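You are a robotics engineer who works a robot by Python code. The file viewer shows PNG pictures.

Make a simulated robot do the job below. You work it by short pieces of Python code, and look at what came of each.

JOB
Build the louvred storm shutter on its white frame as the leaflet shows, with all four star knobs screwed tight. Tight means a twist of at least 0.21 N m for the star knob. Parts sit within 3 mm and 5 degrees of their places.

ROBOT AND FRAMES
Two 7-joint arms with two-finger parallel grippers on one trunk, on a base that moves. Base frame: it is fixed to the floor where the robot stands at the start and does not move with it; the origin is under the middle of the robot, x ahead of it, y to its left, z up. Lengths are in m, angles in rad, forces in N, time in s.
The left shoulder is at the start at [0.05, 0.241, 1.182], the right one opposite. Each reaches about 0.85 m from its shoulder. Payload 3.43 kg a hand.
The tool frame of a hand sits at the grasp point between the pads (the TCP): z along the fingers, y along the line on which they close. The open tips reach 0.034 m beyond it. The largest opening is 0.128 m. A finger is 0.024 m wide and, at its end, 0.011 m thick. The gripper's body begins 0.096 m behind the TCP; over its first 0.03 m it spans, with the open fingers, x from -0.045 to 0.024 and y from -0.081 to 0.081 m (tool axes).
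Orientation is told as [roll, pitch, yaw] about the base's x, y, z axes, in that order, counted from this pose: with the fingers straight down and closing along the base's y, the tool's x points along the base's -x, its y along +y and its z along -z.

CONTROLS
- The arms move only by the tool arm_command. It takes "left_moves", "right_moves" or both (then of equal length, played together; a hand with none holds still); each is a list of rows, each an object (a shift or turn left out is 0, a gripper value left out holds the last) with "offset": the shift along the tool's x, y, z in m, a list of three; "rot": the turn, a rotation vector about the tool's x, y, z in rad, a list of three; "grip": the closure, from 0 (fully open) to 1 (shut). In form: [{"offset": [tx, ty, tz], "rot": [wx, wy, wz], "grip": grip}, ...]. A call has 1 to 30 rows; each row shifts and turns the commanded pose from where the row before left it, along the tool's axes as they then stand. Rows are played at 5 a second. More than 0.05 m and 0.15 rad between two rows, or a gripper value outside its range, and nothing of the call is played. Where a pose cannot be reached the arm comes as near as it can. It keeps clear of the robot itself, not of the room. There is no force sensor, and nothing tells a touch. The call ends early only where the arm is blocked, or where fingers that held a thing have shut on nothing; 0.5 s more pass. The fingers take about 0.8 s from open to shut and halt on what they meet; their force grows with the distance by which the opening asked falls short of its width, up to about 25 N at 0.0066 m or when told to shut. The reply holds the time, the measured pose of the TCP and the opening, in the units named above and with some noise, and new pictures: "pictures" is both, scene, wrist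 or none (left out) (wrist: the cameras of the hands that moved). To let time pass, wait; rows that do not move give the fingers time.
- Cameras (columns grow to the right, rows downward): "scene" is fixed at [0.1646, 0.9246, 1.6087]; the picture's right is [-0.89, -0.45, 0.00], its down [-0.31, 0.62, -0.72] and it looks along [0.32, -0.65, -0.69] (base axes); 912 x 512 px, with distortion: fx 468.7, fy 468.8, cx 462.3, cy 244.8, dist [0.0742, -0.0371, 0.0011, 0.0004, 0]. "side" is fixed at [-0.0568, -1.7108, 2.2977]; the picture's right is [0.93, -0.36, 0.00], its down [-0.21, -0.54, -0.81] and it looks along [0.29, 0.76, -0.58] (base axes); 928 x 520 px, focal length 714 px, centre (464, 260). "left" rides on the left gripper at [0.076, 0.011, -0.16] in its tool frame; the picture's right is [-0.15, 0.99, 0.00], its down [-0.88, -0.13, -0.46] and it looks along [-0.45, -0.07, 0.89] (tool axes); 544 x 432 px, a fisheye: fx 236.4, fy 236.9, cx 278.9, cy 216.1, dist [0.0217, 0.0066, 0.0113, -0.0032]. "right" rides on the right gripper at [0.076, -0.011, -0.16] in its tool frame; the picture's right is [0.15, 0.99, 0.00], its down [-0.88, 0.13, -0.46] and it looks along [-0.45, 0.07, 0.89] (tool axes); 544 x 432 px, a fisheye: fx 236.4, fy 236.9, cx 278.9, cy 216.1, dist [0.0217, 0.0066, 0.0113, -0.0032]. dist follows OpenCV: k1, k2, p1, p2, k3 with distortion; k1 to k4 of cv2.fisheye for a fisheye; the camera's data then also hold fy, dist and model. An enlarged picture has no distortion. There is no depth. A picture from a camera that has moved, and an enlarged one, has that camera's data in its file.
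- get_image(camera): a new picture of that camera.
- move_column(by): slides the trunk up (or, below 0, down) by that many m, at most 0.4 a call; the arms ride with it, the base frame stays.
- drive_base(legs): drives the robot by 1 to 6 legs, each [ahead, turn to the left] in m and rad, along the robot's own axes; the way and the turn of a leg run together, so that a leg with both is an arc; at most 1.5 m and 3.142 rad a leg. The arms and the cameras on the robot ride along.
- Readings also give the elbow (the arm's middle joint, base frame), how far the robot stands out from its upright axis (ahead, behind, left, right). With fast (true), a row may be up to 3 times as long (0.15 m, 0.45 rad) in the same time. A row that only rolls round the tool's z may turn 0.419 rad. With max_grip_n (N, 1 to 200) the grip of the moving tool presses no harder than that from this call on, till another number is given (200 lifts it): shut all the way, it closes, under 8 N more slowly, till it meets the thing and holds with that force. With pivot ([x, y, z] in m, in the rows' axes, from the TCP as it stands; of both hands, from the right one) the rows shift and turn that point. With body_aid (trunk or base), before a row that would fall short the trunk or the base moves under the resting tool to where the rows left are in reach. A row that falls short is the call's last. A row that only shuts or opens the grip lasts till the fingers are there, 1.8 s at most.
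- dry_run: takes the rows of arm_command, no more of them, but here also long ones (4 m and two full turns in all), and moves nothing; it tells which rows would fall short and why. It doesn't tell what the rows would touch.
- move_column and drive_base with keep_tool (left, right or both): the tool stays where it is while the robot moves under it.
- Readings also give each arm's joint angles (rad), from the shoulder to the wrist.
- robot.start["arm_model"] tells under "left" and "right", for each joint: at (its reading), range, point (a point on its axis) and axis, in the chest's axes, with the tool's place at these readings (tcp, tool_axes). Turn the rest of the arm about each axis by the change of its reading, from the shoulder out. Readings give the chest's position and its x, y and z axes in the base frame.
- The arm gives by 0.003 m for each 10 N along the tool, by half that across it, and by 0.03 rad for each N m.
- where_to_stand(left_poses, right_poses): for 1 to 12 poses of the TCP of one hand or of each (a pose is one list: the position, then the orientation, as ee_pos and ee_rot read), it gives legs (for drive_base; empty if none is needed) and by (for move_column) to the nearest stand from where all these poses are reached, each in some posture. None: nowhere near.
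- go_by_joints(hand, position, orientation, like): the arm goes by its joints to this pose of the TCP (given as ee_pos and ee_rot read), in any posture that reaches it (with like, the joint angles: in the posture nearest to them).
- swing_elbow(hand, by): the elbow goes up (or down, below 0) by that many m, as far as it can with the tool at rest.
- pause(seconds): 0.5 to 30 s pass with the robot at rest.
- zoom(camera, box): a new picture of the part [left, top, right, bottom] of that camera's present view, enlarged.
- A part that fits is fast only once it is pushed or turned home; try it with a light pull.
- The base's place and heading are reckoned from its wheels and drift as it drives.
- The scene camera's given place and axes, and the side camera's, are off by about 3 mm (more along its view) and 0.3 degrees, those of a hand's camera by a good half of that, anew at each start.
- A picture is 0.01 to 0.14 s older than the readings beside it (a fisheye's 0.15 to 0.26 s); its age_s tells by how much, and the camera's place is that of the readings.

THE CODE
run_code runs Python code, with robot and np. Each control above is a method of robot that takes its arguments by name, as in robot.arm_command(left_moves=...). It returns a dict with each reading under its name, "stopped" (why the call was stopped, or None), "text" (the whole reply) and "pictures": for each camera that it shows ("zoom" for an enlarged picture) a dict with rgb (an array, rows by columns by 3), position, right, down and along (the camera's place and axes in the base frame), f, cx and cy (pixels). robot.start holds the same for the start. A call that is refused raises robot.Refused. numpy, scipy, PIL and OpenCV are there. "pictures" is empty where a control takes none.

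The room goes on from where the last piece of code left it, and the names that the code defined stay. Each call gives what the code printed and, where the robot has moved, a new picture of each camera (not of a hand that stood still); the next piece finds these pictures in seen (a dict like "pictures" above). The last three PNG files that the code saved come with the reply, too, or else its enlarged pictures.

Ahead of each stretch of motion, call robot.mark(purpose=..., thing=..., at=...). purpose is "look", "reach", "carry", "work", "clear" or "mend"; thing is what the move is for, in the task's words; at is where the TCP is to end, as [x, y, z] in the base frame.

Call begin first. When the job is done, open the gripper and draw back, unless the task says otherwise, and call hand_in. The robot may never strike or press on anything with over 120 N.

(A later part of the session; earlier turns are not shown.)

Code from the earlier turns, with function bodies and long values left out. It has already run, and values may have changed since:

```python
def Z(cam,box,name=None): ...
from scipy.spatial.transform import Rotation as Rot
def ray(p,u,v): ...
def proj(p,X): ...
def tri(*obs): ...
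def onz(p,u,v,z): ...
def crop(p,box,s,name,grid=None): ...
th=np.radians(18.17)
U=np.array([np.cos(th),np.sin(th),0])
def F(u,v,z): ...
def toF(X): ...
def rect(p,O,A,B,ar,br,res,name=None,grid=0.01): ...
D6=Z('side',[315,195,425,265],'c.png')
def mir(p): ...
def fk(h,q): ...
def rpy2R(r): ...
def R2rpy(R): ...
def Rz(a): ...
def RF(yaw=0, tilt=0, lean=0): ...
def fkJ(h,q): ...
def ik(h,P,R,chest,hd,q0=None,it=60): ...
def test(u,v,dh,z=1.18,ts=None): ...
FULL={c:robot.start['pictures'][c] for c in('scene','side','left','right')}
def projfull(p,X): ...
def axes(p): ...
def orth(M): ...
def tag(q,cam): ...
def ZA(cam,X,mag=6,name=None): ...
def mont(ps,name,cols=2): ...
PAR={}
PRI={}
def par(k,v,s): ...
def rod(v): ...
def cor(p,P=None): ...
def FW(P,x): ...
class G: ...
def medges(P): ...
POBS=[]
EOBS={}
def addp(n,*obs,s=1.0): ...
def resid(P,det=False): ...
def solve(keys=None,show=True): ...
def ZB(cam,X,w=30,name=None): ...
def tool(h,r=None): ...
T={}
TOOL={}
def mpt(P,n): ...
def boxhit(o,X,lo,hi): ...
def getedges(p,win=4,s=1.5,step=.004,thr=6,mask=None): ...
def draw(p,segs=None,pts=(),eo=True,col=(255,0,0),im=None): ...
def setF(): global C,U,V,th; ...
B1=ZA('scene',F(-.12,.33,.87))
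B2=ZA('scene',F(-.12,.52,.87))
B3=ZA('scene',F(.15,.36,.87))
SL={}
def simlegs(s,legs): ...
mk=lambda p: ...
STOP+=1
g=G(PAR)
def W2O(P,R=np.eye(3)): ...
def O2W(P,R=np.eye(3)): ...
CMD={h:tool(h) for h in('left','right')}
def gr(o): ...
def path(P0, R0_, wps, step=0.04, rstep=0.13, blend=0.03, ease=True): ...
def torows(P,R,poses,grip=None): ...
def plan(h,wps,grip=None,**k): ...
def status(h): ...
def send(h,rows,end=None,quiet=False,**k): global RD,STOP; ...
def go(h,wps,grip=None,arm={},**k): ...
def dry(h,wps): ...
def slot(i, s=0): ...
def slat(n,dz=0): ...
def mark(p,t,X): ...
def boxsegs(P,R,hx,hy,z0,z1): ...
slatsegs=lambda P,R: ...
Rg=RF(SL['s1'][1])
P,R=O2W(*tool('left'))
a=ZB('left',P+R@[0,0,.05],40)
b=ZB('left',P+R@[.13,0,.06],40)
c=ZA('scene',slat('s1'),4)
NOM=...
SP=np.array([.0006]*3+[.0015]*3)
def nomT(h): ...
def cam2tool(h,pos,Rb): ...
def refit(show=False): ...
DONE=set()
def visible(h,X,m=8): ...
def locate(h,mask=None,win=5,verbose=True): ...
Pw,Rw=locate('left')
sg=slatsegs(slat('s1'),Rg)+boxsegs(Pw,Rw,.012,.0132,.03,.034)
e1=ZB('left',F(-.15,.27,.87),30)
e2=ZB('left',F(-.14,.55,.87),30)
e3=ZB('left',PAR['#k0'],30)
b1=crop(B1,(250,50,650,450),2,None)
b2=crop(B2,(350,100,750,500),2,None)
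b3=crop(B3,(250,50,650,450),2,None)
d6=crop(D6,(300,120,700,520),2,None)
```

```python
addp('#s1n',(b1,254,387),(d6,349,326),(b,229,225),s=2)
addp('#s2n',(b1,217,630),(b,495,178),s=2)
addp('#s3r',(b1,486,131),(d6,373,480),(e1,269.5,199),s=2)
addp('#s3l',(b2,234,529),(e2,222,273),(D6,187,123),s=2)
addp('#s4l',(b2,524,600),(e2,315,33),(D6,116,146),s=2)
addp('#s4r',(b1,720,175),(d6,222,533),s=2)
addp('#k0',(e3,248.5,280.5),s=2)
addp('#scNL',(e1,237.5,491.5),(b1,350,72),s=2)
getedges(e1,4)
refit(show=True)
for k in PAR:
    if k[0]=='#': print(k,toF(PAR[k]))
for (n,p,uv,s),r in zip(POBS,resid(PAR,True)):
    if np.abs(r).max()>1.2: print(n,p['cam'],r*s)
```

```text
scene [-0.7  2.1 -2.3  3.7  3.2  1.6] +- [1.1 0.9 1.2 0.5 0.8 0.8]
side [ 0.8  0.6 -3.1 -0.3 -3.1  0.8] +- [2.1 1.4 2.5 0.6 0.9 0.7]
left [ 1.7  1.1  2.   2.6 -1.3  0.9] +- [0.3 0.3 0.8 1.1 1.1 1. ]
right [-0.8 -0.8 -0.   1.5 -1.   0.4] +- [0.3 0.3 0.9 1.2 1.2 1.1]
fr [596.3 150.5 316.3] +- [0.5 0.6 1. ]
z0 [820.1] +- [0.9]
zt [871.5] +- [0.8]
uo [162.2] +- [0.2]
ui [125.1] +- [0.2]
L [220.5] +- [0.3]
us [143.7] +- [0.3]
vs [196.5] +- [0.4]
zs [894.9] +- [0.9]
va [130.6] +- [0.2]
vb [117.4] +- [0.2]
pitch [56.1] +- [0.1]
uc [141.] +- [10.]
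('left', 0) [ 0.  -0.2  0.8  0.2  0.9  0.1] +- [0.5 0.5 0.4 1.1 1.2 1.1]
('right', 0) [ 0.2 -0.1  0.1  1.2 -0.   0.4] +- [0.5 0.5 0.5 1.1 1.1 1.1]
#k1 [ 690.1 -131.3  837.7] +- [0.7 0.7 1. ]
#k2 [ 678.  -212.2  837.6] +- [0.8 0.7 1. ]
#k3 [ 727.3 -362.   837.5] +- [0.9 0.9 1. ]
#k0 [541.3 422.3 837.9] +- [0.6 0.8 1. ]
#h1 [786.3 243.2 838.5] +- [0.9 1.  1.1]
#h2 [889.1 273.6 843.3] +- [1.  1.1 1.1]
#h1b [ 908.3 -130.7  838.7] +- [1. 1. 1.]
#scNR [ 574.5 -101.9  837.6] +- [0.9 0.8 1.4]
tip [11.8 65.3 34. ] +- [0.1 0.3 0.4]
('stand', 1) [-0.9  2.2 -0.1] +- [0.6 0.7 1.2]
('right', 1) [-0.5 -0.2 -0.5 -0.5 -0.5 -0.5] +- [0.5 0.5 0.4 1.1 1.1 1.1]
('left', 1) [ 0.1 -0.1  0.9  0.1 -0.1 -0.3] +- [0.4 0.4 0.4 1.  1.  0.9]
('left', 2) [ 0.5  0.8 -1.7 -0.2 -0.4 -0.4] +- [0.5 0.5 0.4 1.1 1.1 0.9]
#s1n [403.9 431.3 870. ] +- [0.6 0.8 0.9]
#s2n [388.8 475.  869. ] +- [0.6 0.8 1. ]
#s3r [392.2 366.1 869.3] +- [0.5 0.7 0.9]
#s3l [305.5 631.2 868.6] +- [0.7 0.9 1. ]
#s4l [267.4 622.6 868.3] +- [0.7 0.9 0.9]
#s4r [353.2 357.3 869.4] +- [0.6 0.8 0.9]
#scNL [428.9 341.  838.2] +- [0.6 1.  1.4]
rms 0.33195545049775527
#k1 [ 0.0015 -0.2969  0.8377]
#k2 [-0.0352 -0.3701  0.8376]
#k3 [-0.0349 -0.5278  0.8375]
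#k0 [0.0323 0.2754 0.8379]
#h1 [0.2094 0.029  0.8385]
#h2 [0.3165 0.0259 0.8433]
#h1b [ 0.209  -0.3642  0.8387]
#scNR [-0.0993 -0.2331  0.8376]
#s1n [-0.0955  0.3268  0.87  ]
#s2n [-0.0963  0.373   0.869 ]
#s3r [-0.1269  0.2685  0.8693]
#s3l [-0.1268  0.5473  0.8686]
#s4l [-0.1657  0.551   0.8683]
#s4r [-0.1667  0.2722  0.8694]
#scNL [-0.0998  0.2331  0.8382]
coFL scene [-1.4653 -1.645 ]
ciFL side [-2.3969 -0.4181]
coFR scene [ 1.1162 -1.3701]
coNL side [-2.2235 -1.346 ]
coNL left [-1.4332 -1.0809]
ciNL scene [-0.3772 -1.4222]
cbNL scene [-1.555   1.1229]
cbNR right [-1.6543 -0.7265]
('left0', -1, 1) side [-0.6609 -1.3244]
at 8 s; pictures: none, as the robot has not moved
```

```python
SP=np.array([.001]*3+[.0015]*3);refit();g=G(PAR)
def curpose(h):
    p=FULL[h];e=PAR[(h,STOP)];Rb=orth(axes(p));return O2W(*cam2tool(h,p['position']+Rb@e[:3],Rb@rod(e[3:])))
def sync(h,pose,w=1.):
    P,R=W2O(*pose);Pc,Rc=CMD[h];CMD[h]=(Pc+w*(P-Pc),Rc@rod(w*Rot.from_matrix(Rc.T@R).as_rotvec()))
zs=.8695
for n,(A,B) in dict(s1=(onz(cor(b3),252,289,zs),PAR['#s1n']),s2=(onz(cor(b3),143,544,zs),PAR['#s2n']),s3=(PAR['#s3l'],PAR['#s3r']),s4=(PAR['#s4l'],PAR['#s4r'])).items():
    A=toF(A);B=toF(B);SL[n]=((A+B)/2,np.degrees(np.arctan2(*(A-B)[1::-1])));print(n,SL[n],np.linalg.norm(A-B))
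Pw,Rw=curpose('left');print(toF(Pw),np.degrees(R2rpy(Rz(-th)@Rw)),g.z0)
sync('left',(Pw,Rw),.8)
Rg=RF(SL['s1'][1])
rows,ps=plan('left',[(slat('s1'),Rg)],step=.02)
send('left',rows+[dict(),dict(grip=1.)],ps[-1])
def visible(h,X,m=8):
    p=FULL[h];c=projfull(p,W2O(X)[0])
    lim=(287-(c[0]-100)*.09) if h=='left' else (250+(c[0]-110)*.09)
    return 8<c[1]<lim-m and np.hypot(c[0]-279,c[1]-216)<275
Pw,Rw=locate('left')
a=ZB('left',Pw+Rw@[0.02,0,.0],40);b=ZB('left',Pw+Rw@[.13,0,.02],40);c=ZA('scene',slat('s1'),5)
sg=slatsegs(Pw,Rw)
mont([draw(a,sg),draw(b,sg)],'a.png');mont([draw(c,sg)],'b.png')
```

```text
s1 (array([0.0436, 0.3316, 0.8699]), np.float64(2.0229894495940206)) 0.2783108567631275
s2 (array([0.0428, 0.3801, 0.8694]), np.float64(2.9696112884946833)) 0.2784359702582303
s3 (array([-0.1269,  0.4078,  0.8692]), np.float64(89.9796277118878)) 0.2787948452900228
s4 (array([-0.1662,  0.4115,  0.8691]), np.float64(89.79350815268283)) 0.2788332532725469
[0.0457 0.3348 0.9217] [-0.0947  0.0871  1.7862] 0.820197474828824
left t 10.0 F [0.0428 0.3328 0.8705] rpy [0.06 0.06 2.22] err mm [-0.8  1.3  0.3] mrad [1.  1.  3.4] open 0.0057 q [1.454, 1.157, -1.653, 1.428, 1.552, -1.379, 0.342] stopped None
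loc left [] rms -1.00 [0. 0. 0. 0. 0. 0.] F [0.0423 0.3321 0.8697] [0.   0.03 2.33] vs cmd mm [-1.3  0.5 -0.5] mrad [0.  0.5 5.3]
at 10 s; pictures: scene, left, side, a.png, b.png
```

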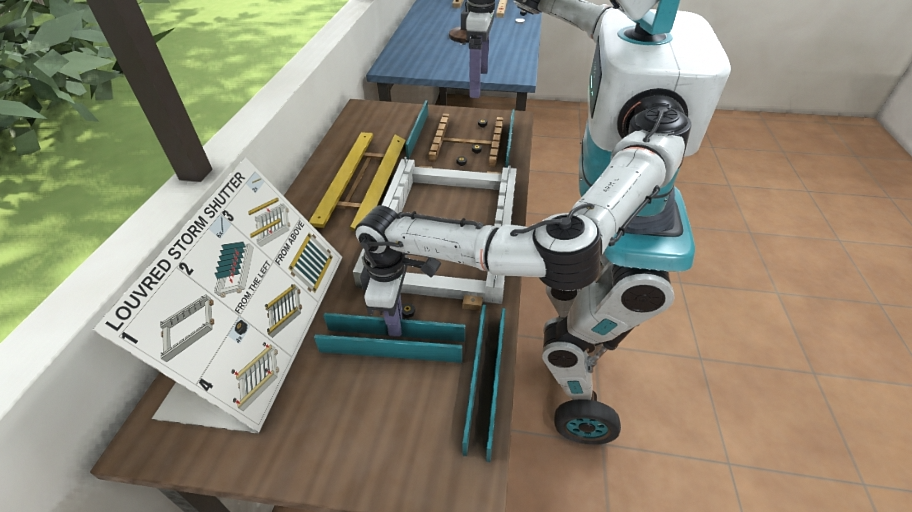

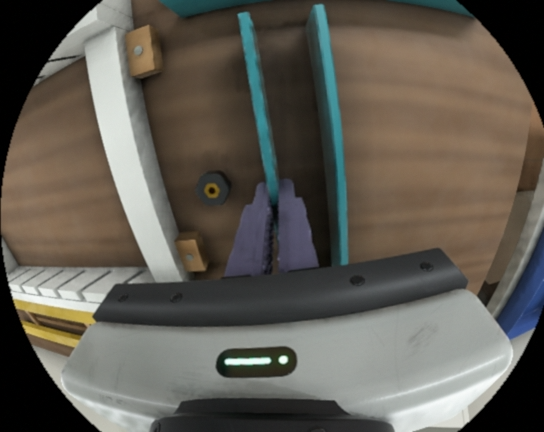

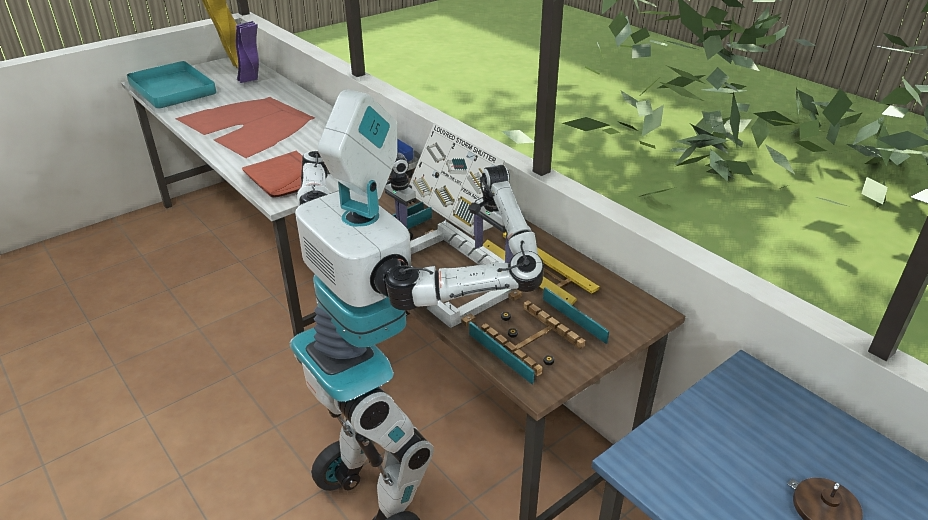

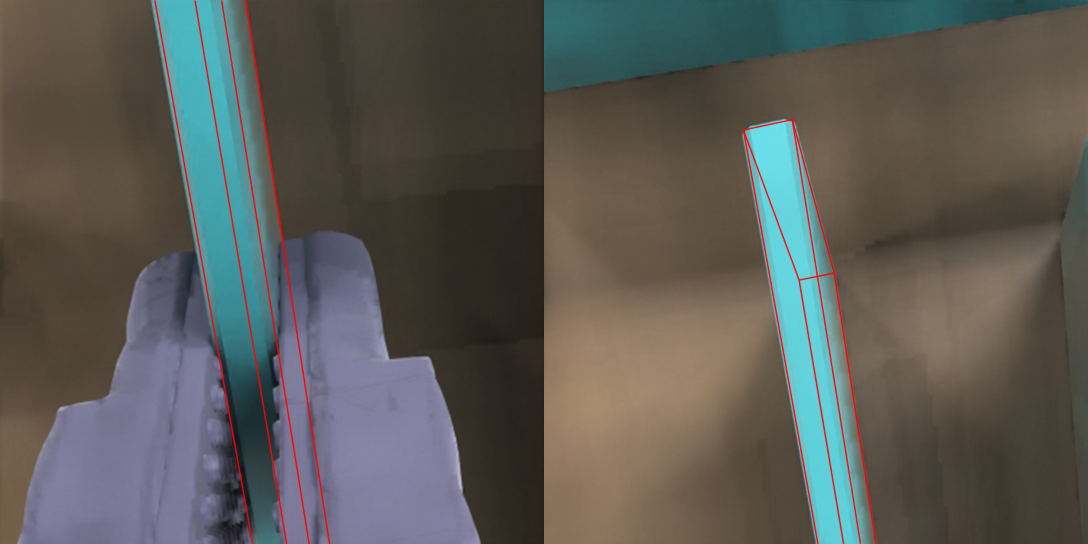

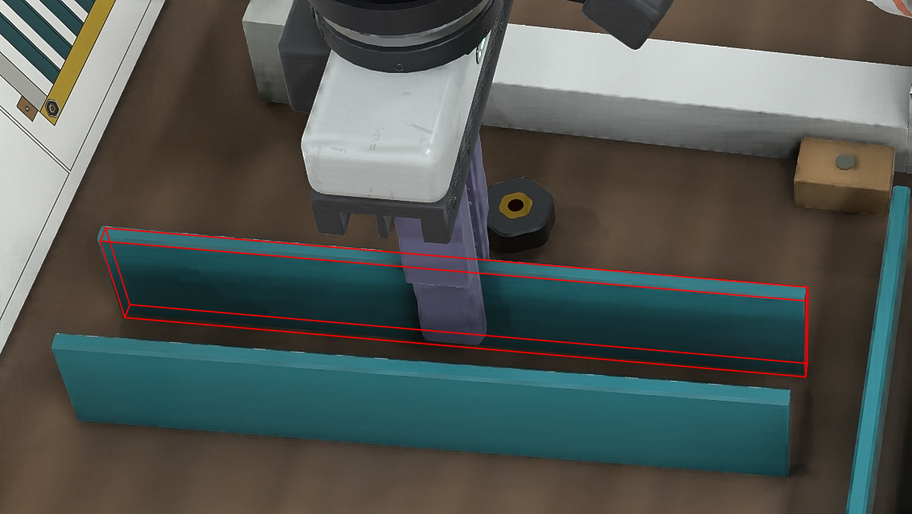

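```python
RS=RF(0,35)
mark('carry','first slat',slot(0))
go('left',[(slat('s1',.115),Rg),(slot(0,.105),RS),(slot(0,.063),RS)],step=.035,rstep=.11)
def visible(h,X,m=4):
    p=FULL[h];c=projfull(p,W2O(X)[0])
    lim=(287-(c[0]-100)*.09) if h=='left' else (250+(c[0]-110)*.09)
    return 8<c[1]<lim-m and np.hypot(c[0]-279,c[1]-216)<275
Pw,Rw=locate('left')
def slotviews(h,i,Pw,Rw):
    sg=slatsegs(Pw,Rw);vm=(g.va+g.vb)/2-i*g.pitch
    a=ZB(h,W2O(F(-.13,vm,.875))[0],30);b=ZB(h,W2O(F(.125,vm,.86))[0],30);c=ZA('scene',F(0,vm,.88));d=ZA('side',F(0,vm,.88))
    o='left' if h=='right' else 'right';e=ZB(o,W2O(F(.125,vm,.875))[0],25)
    mont([draw(a,sg),draw(b,sg),e],'a.png',3);mont([crop(dict(c,rgb=draw(c,sg)),(60,100,860,400),2,None)],'b.png');mont([crop(dict(d,rgb=draw(d,sg)),(164,60,764,460),2.5,None)],'c.png')
    return a,b,c,d,e
vs=slotviews('left',0,Pw,Rw)
print('target in tool axes',Rw.T@(slot(0,.063)-Pw)*1000,Rot.from_matrix(Rw.T@RS).as_rotvec()*1000)
```

```text
left t 13.0 F [-0.0018  0.0895  0.9195] rpy [34.89 -0.11  0.32] err mm [-1.8 -0.5 -0.6] mrad [-1.9 -2.   5.7] open 0.0057 q [1.758, 0.368, -2.025, 1.691, 1.546, -1.759, 1.311] stopped None
loc left [24, 17] rms 0.53 [-0.9 -0.5 -0.2  1.  -0.6  0.7] F [-0.0024  0.0892  0.9201] [34.89 -0.05  0.36] vs cmd mm [-2.4 -0.8  0. ] mrad [-2.  -0.9  6.3]
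target in tool axes [-2.3652  0.6614  0.4646] [-2.0001 -2.8976  5.6262]
at 13 s; pictures: scene, left, side, a.png, b.png, c.png
```

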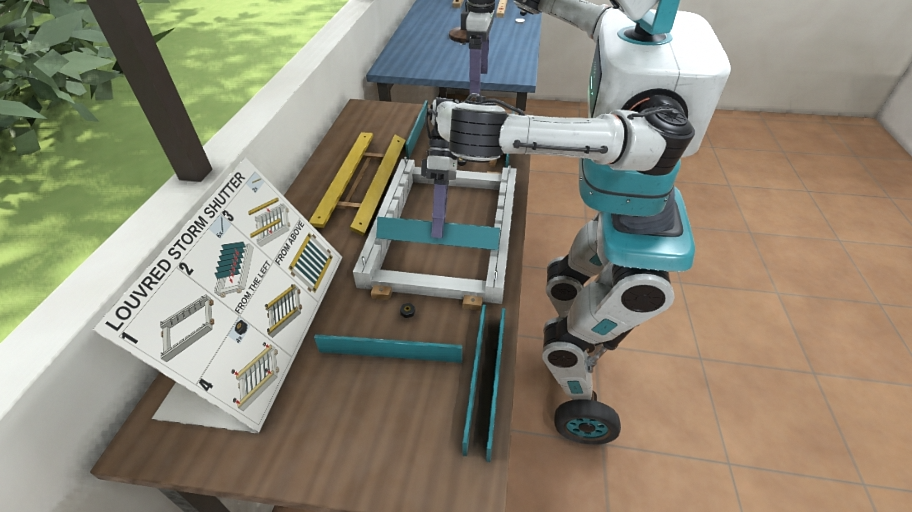

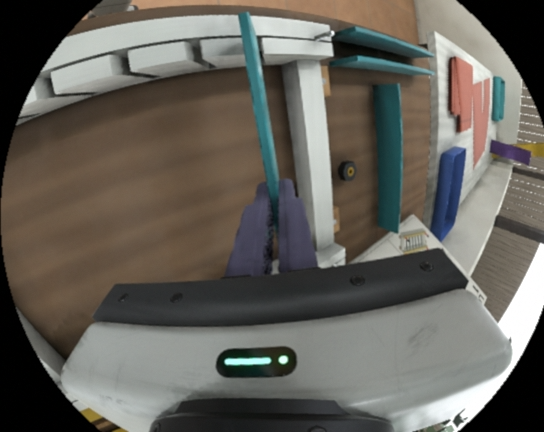

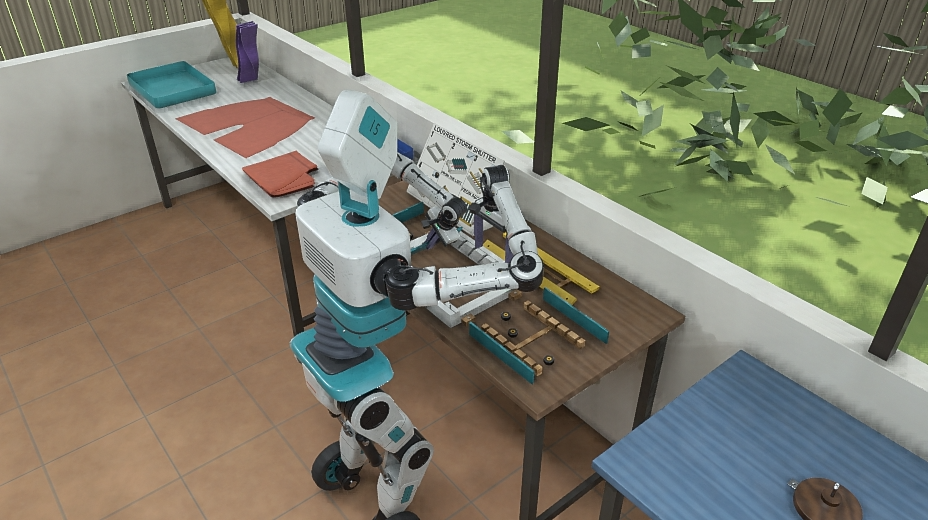

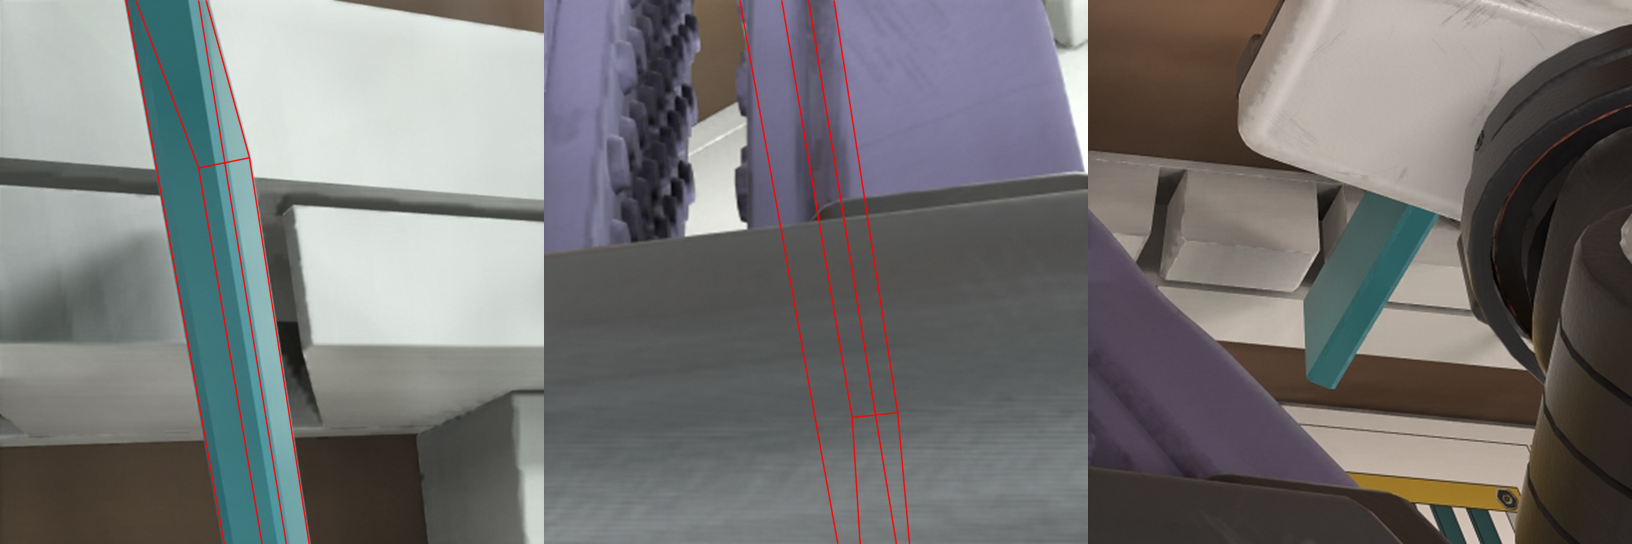

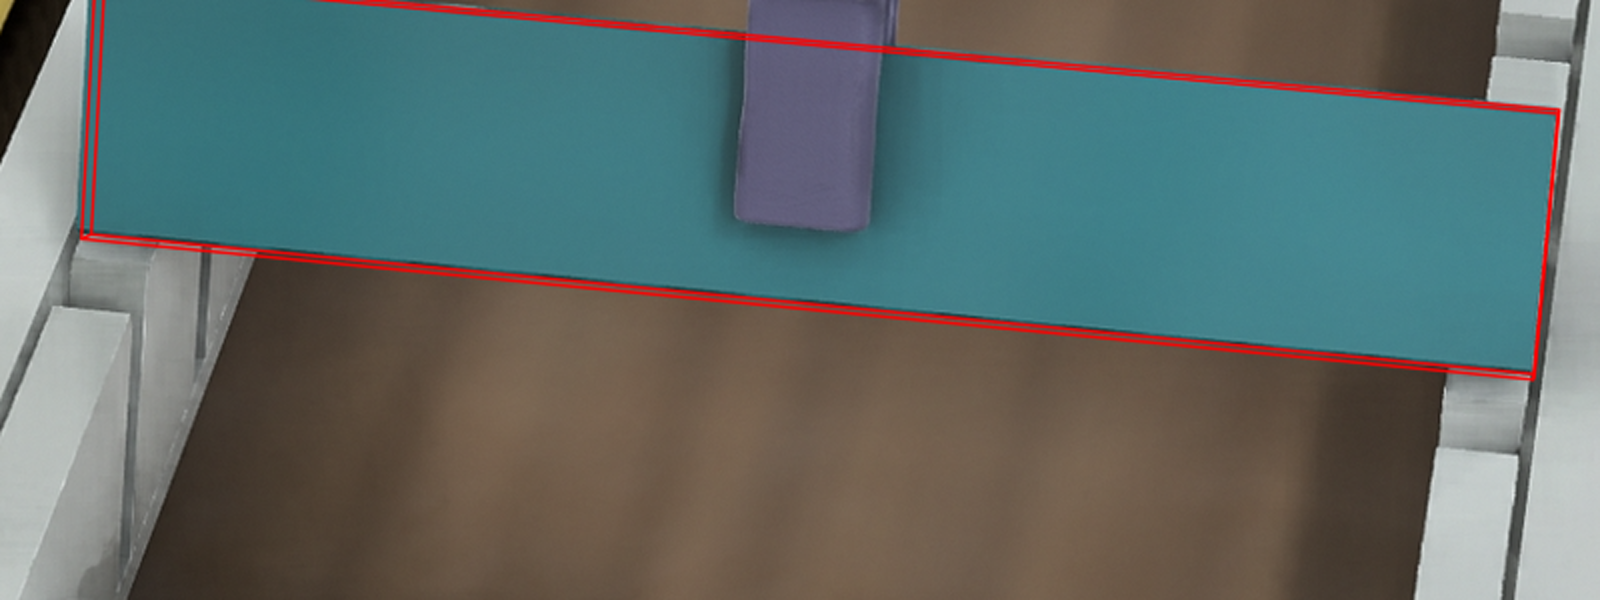

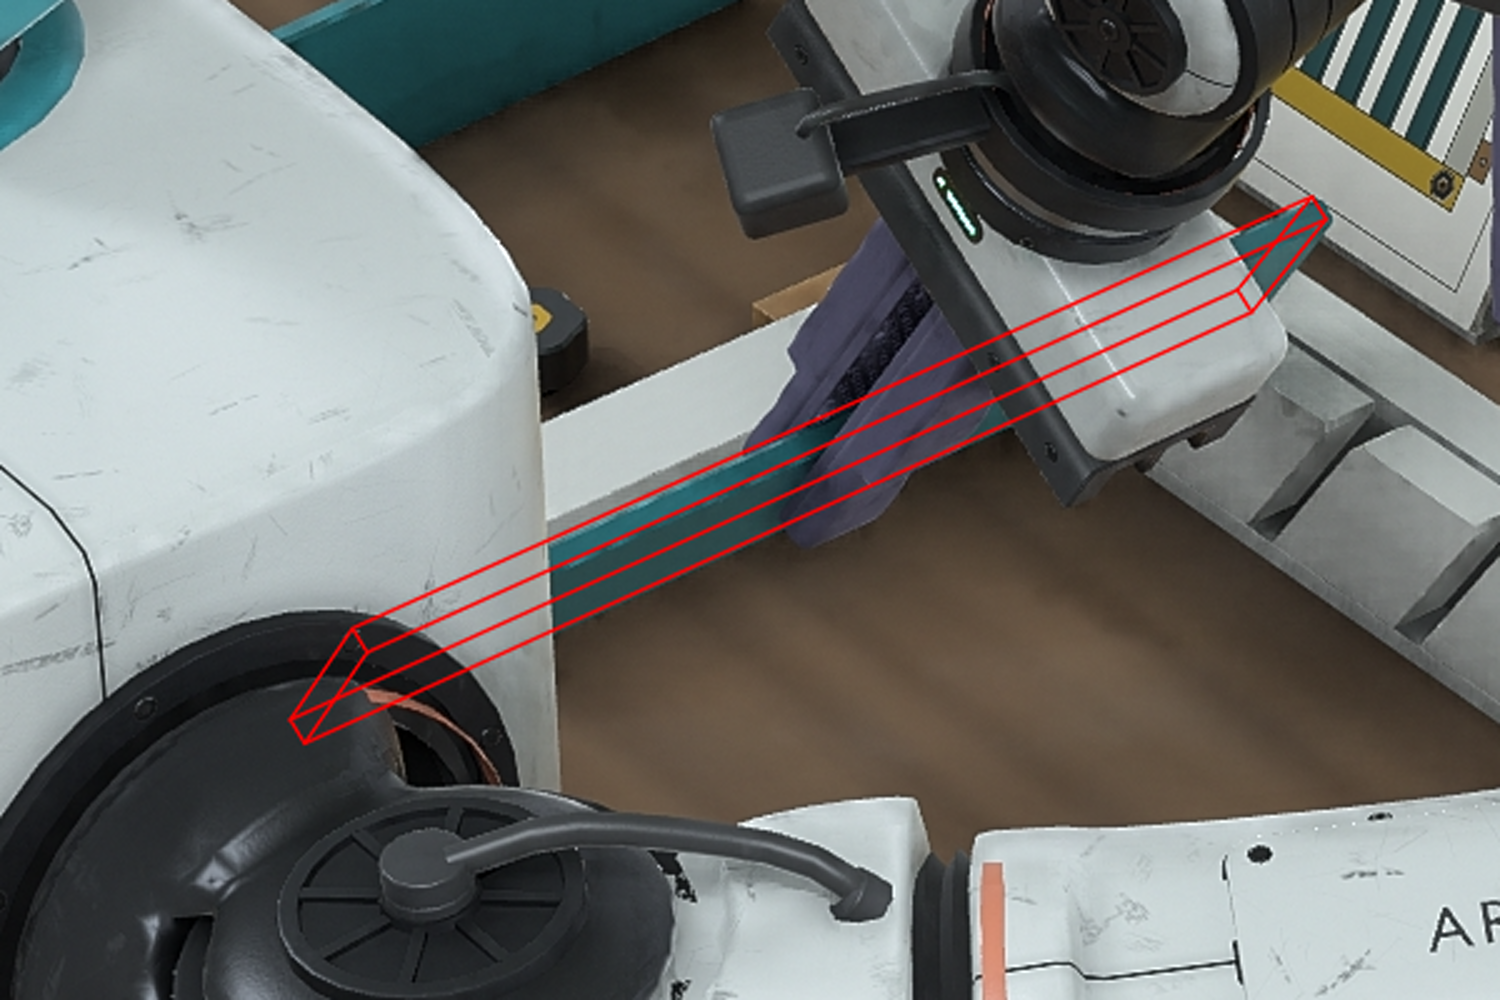

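```python
sync('left',(Pw+U*.0004,Rw))
def seq(h,poses,grip=None,extra=[],**k):
    ps=[W2O(*w) for w in poses];send(h,torows(*CMD[h],ps,grip)+extra,ps[-1],**k)
seq('left',[(slot(0,s),RS) for s in(.059,.055,.051,.047,.042,.036,.030)])
Pw,Rw=locate('left')
vs=slotviews('left',0,Pw,Rw)
print('target in tool axes',Rw.T@(slot(0,.03)-Pw)*1000,Rot.from_matrix(Rw.T@RS).as_rotvec()*1000)
```

```text
left t 14.7 F [0.0008 0.11   0.8923] rpy [35.47 -0.11  0.04] err mm [ 0.8  1.  -0.7] mrad [ 8.1 -2.   0.7] open 0.0057 q [1.712, 0.4, -2.065, 1.691, 1.48, -1.717, 1.293] stopped None
loc left [0, 4] rms 0.51 [ 0.4  0.9 -0.5  0.1  0.6  0.3] F [0.0013 0.1098 0.8927] [35.53 -0.01  0.02] vs cmd mm [ 1.3  0.9 -0.4] mrad [ 9.2 -0.1  0.3]
target in tool axes [ 1.344  -0.4826 -0.788 ] [ 9.224  -0.0629  0.29  ]
at 15 s; pictures: scene, left, side, a.png, b.png, c.png
```

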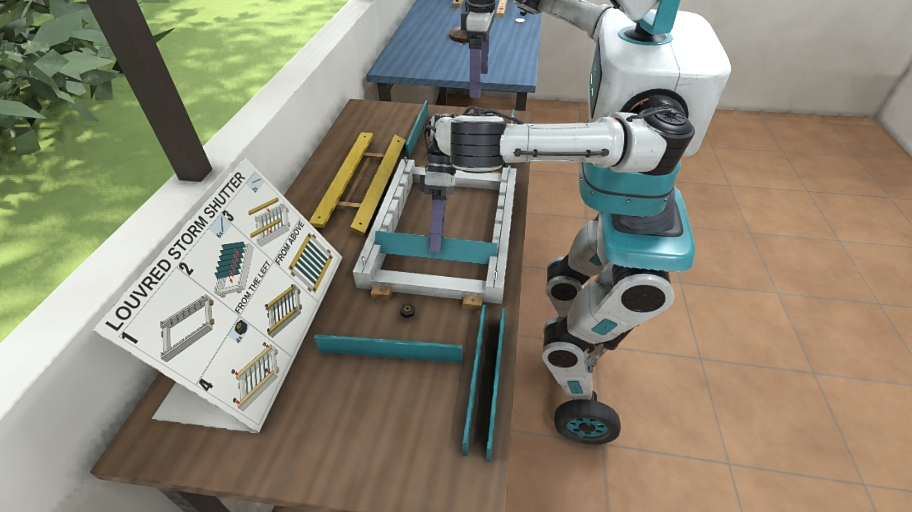

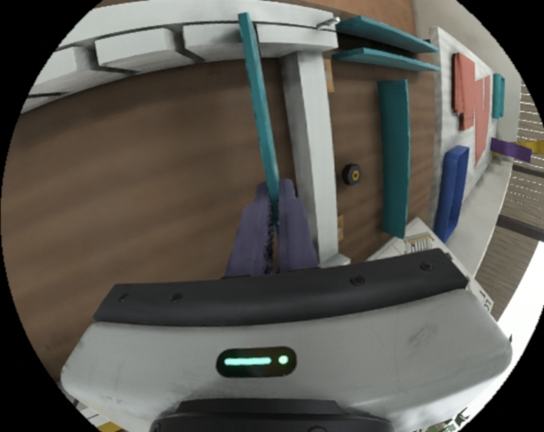

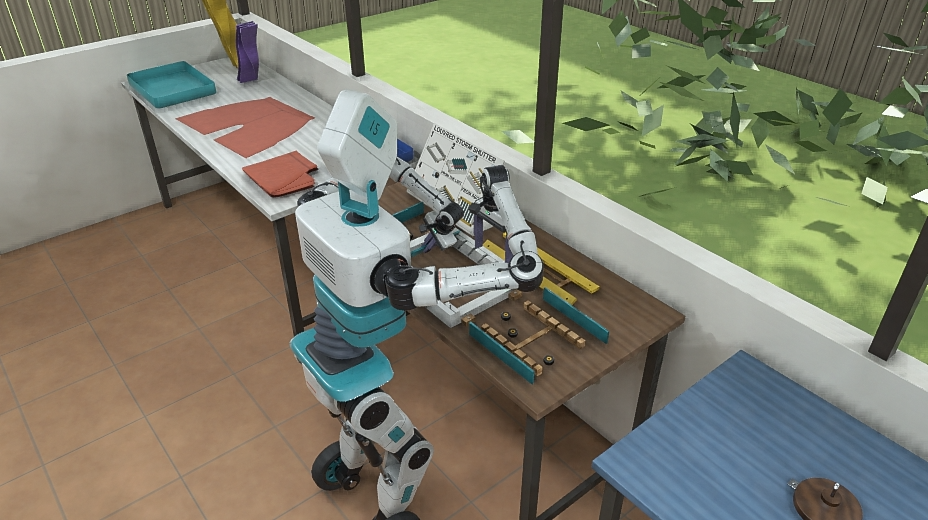

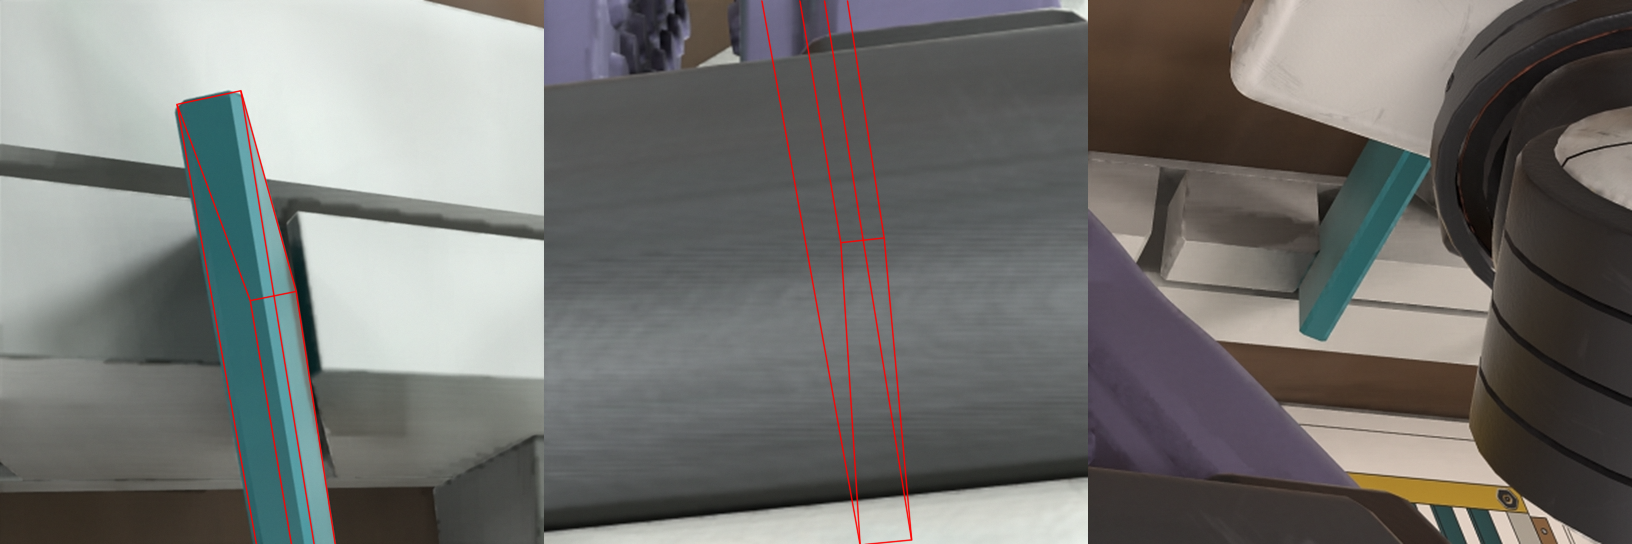

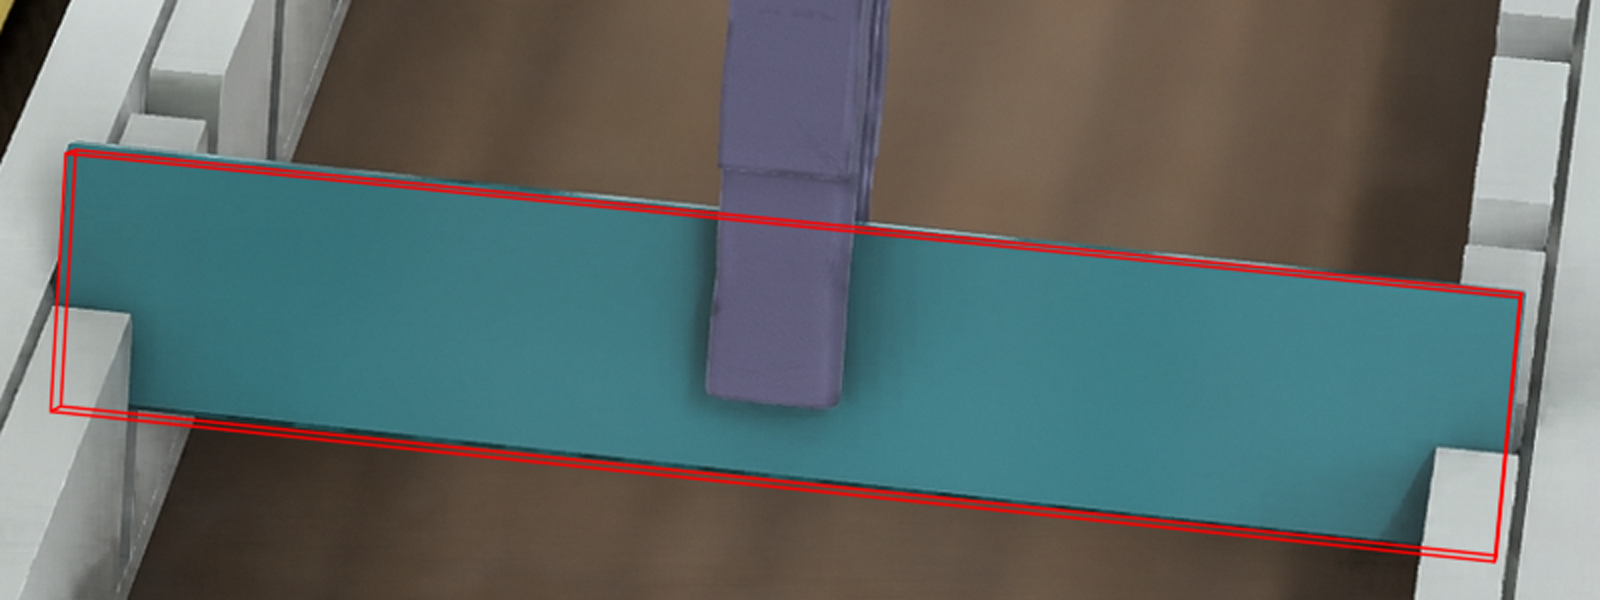

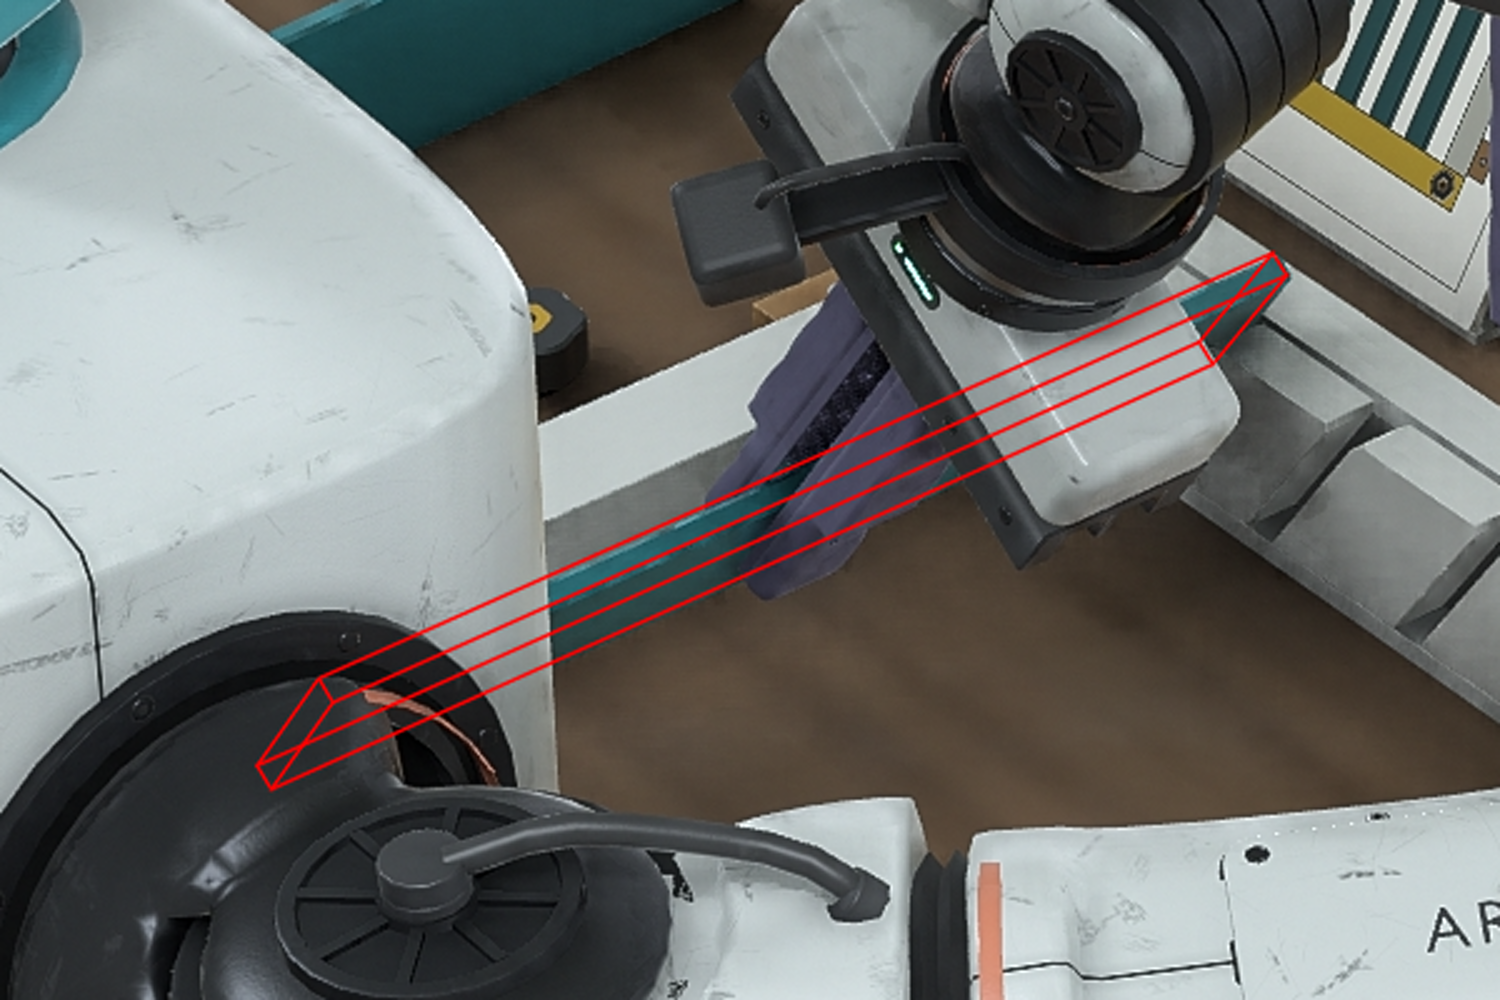

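```python
Pc,Rc=CMD['left'];CMD['left']=(Pc+U*.0008,Rc@rod([-.004,0,0]))
seq('left',[(slot(0,s),RS) for s in(.023,.016,.010,.005,.001,-.0015)])
Pw,Rw=locate('left')
vs=slotviews('left',0,Pw,Rw)
print('target in tool axes',Rw.T@(slot(0,0)-Pw)*1000,Rot.from_matrix(Rw.T@RS).as_rotvec()*1000)
```

```text
left t 16.2 F [0.0005 0.1267 0.8674] rpy [35.24  0.23  0.1 ] err mm [ 0.5 -0.4  0.2] mrad [4.1 4.  1.7] open 0.0057 q [1.67, 0.438, -2.094, 1.686, 1.428, -1.67, 1.281] stopped None
loc left [12, 9] rms 0.53 [-1.1  0.1  0.4 -1.3 -1.5  0.6] F [0.0006 0.1263 0.8671] [35.11  0.19  0.  ] vs cmd mm [ 0.6 -0.7 -0.1] mrad [ 1.9  3.3 -0. ]
target in tool axes [ 0.58    0.6659 -1.1497] [ 1.9054 -2.6802 -1.8776]
at 16 s; pictures: scene, left, side, a.png, b.png, c.png
```

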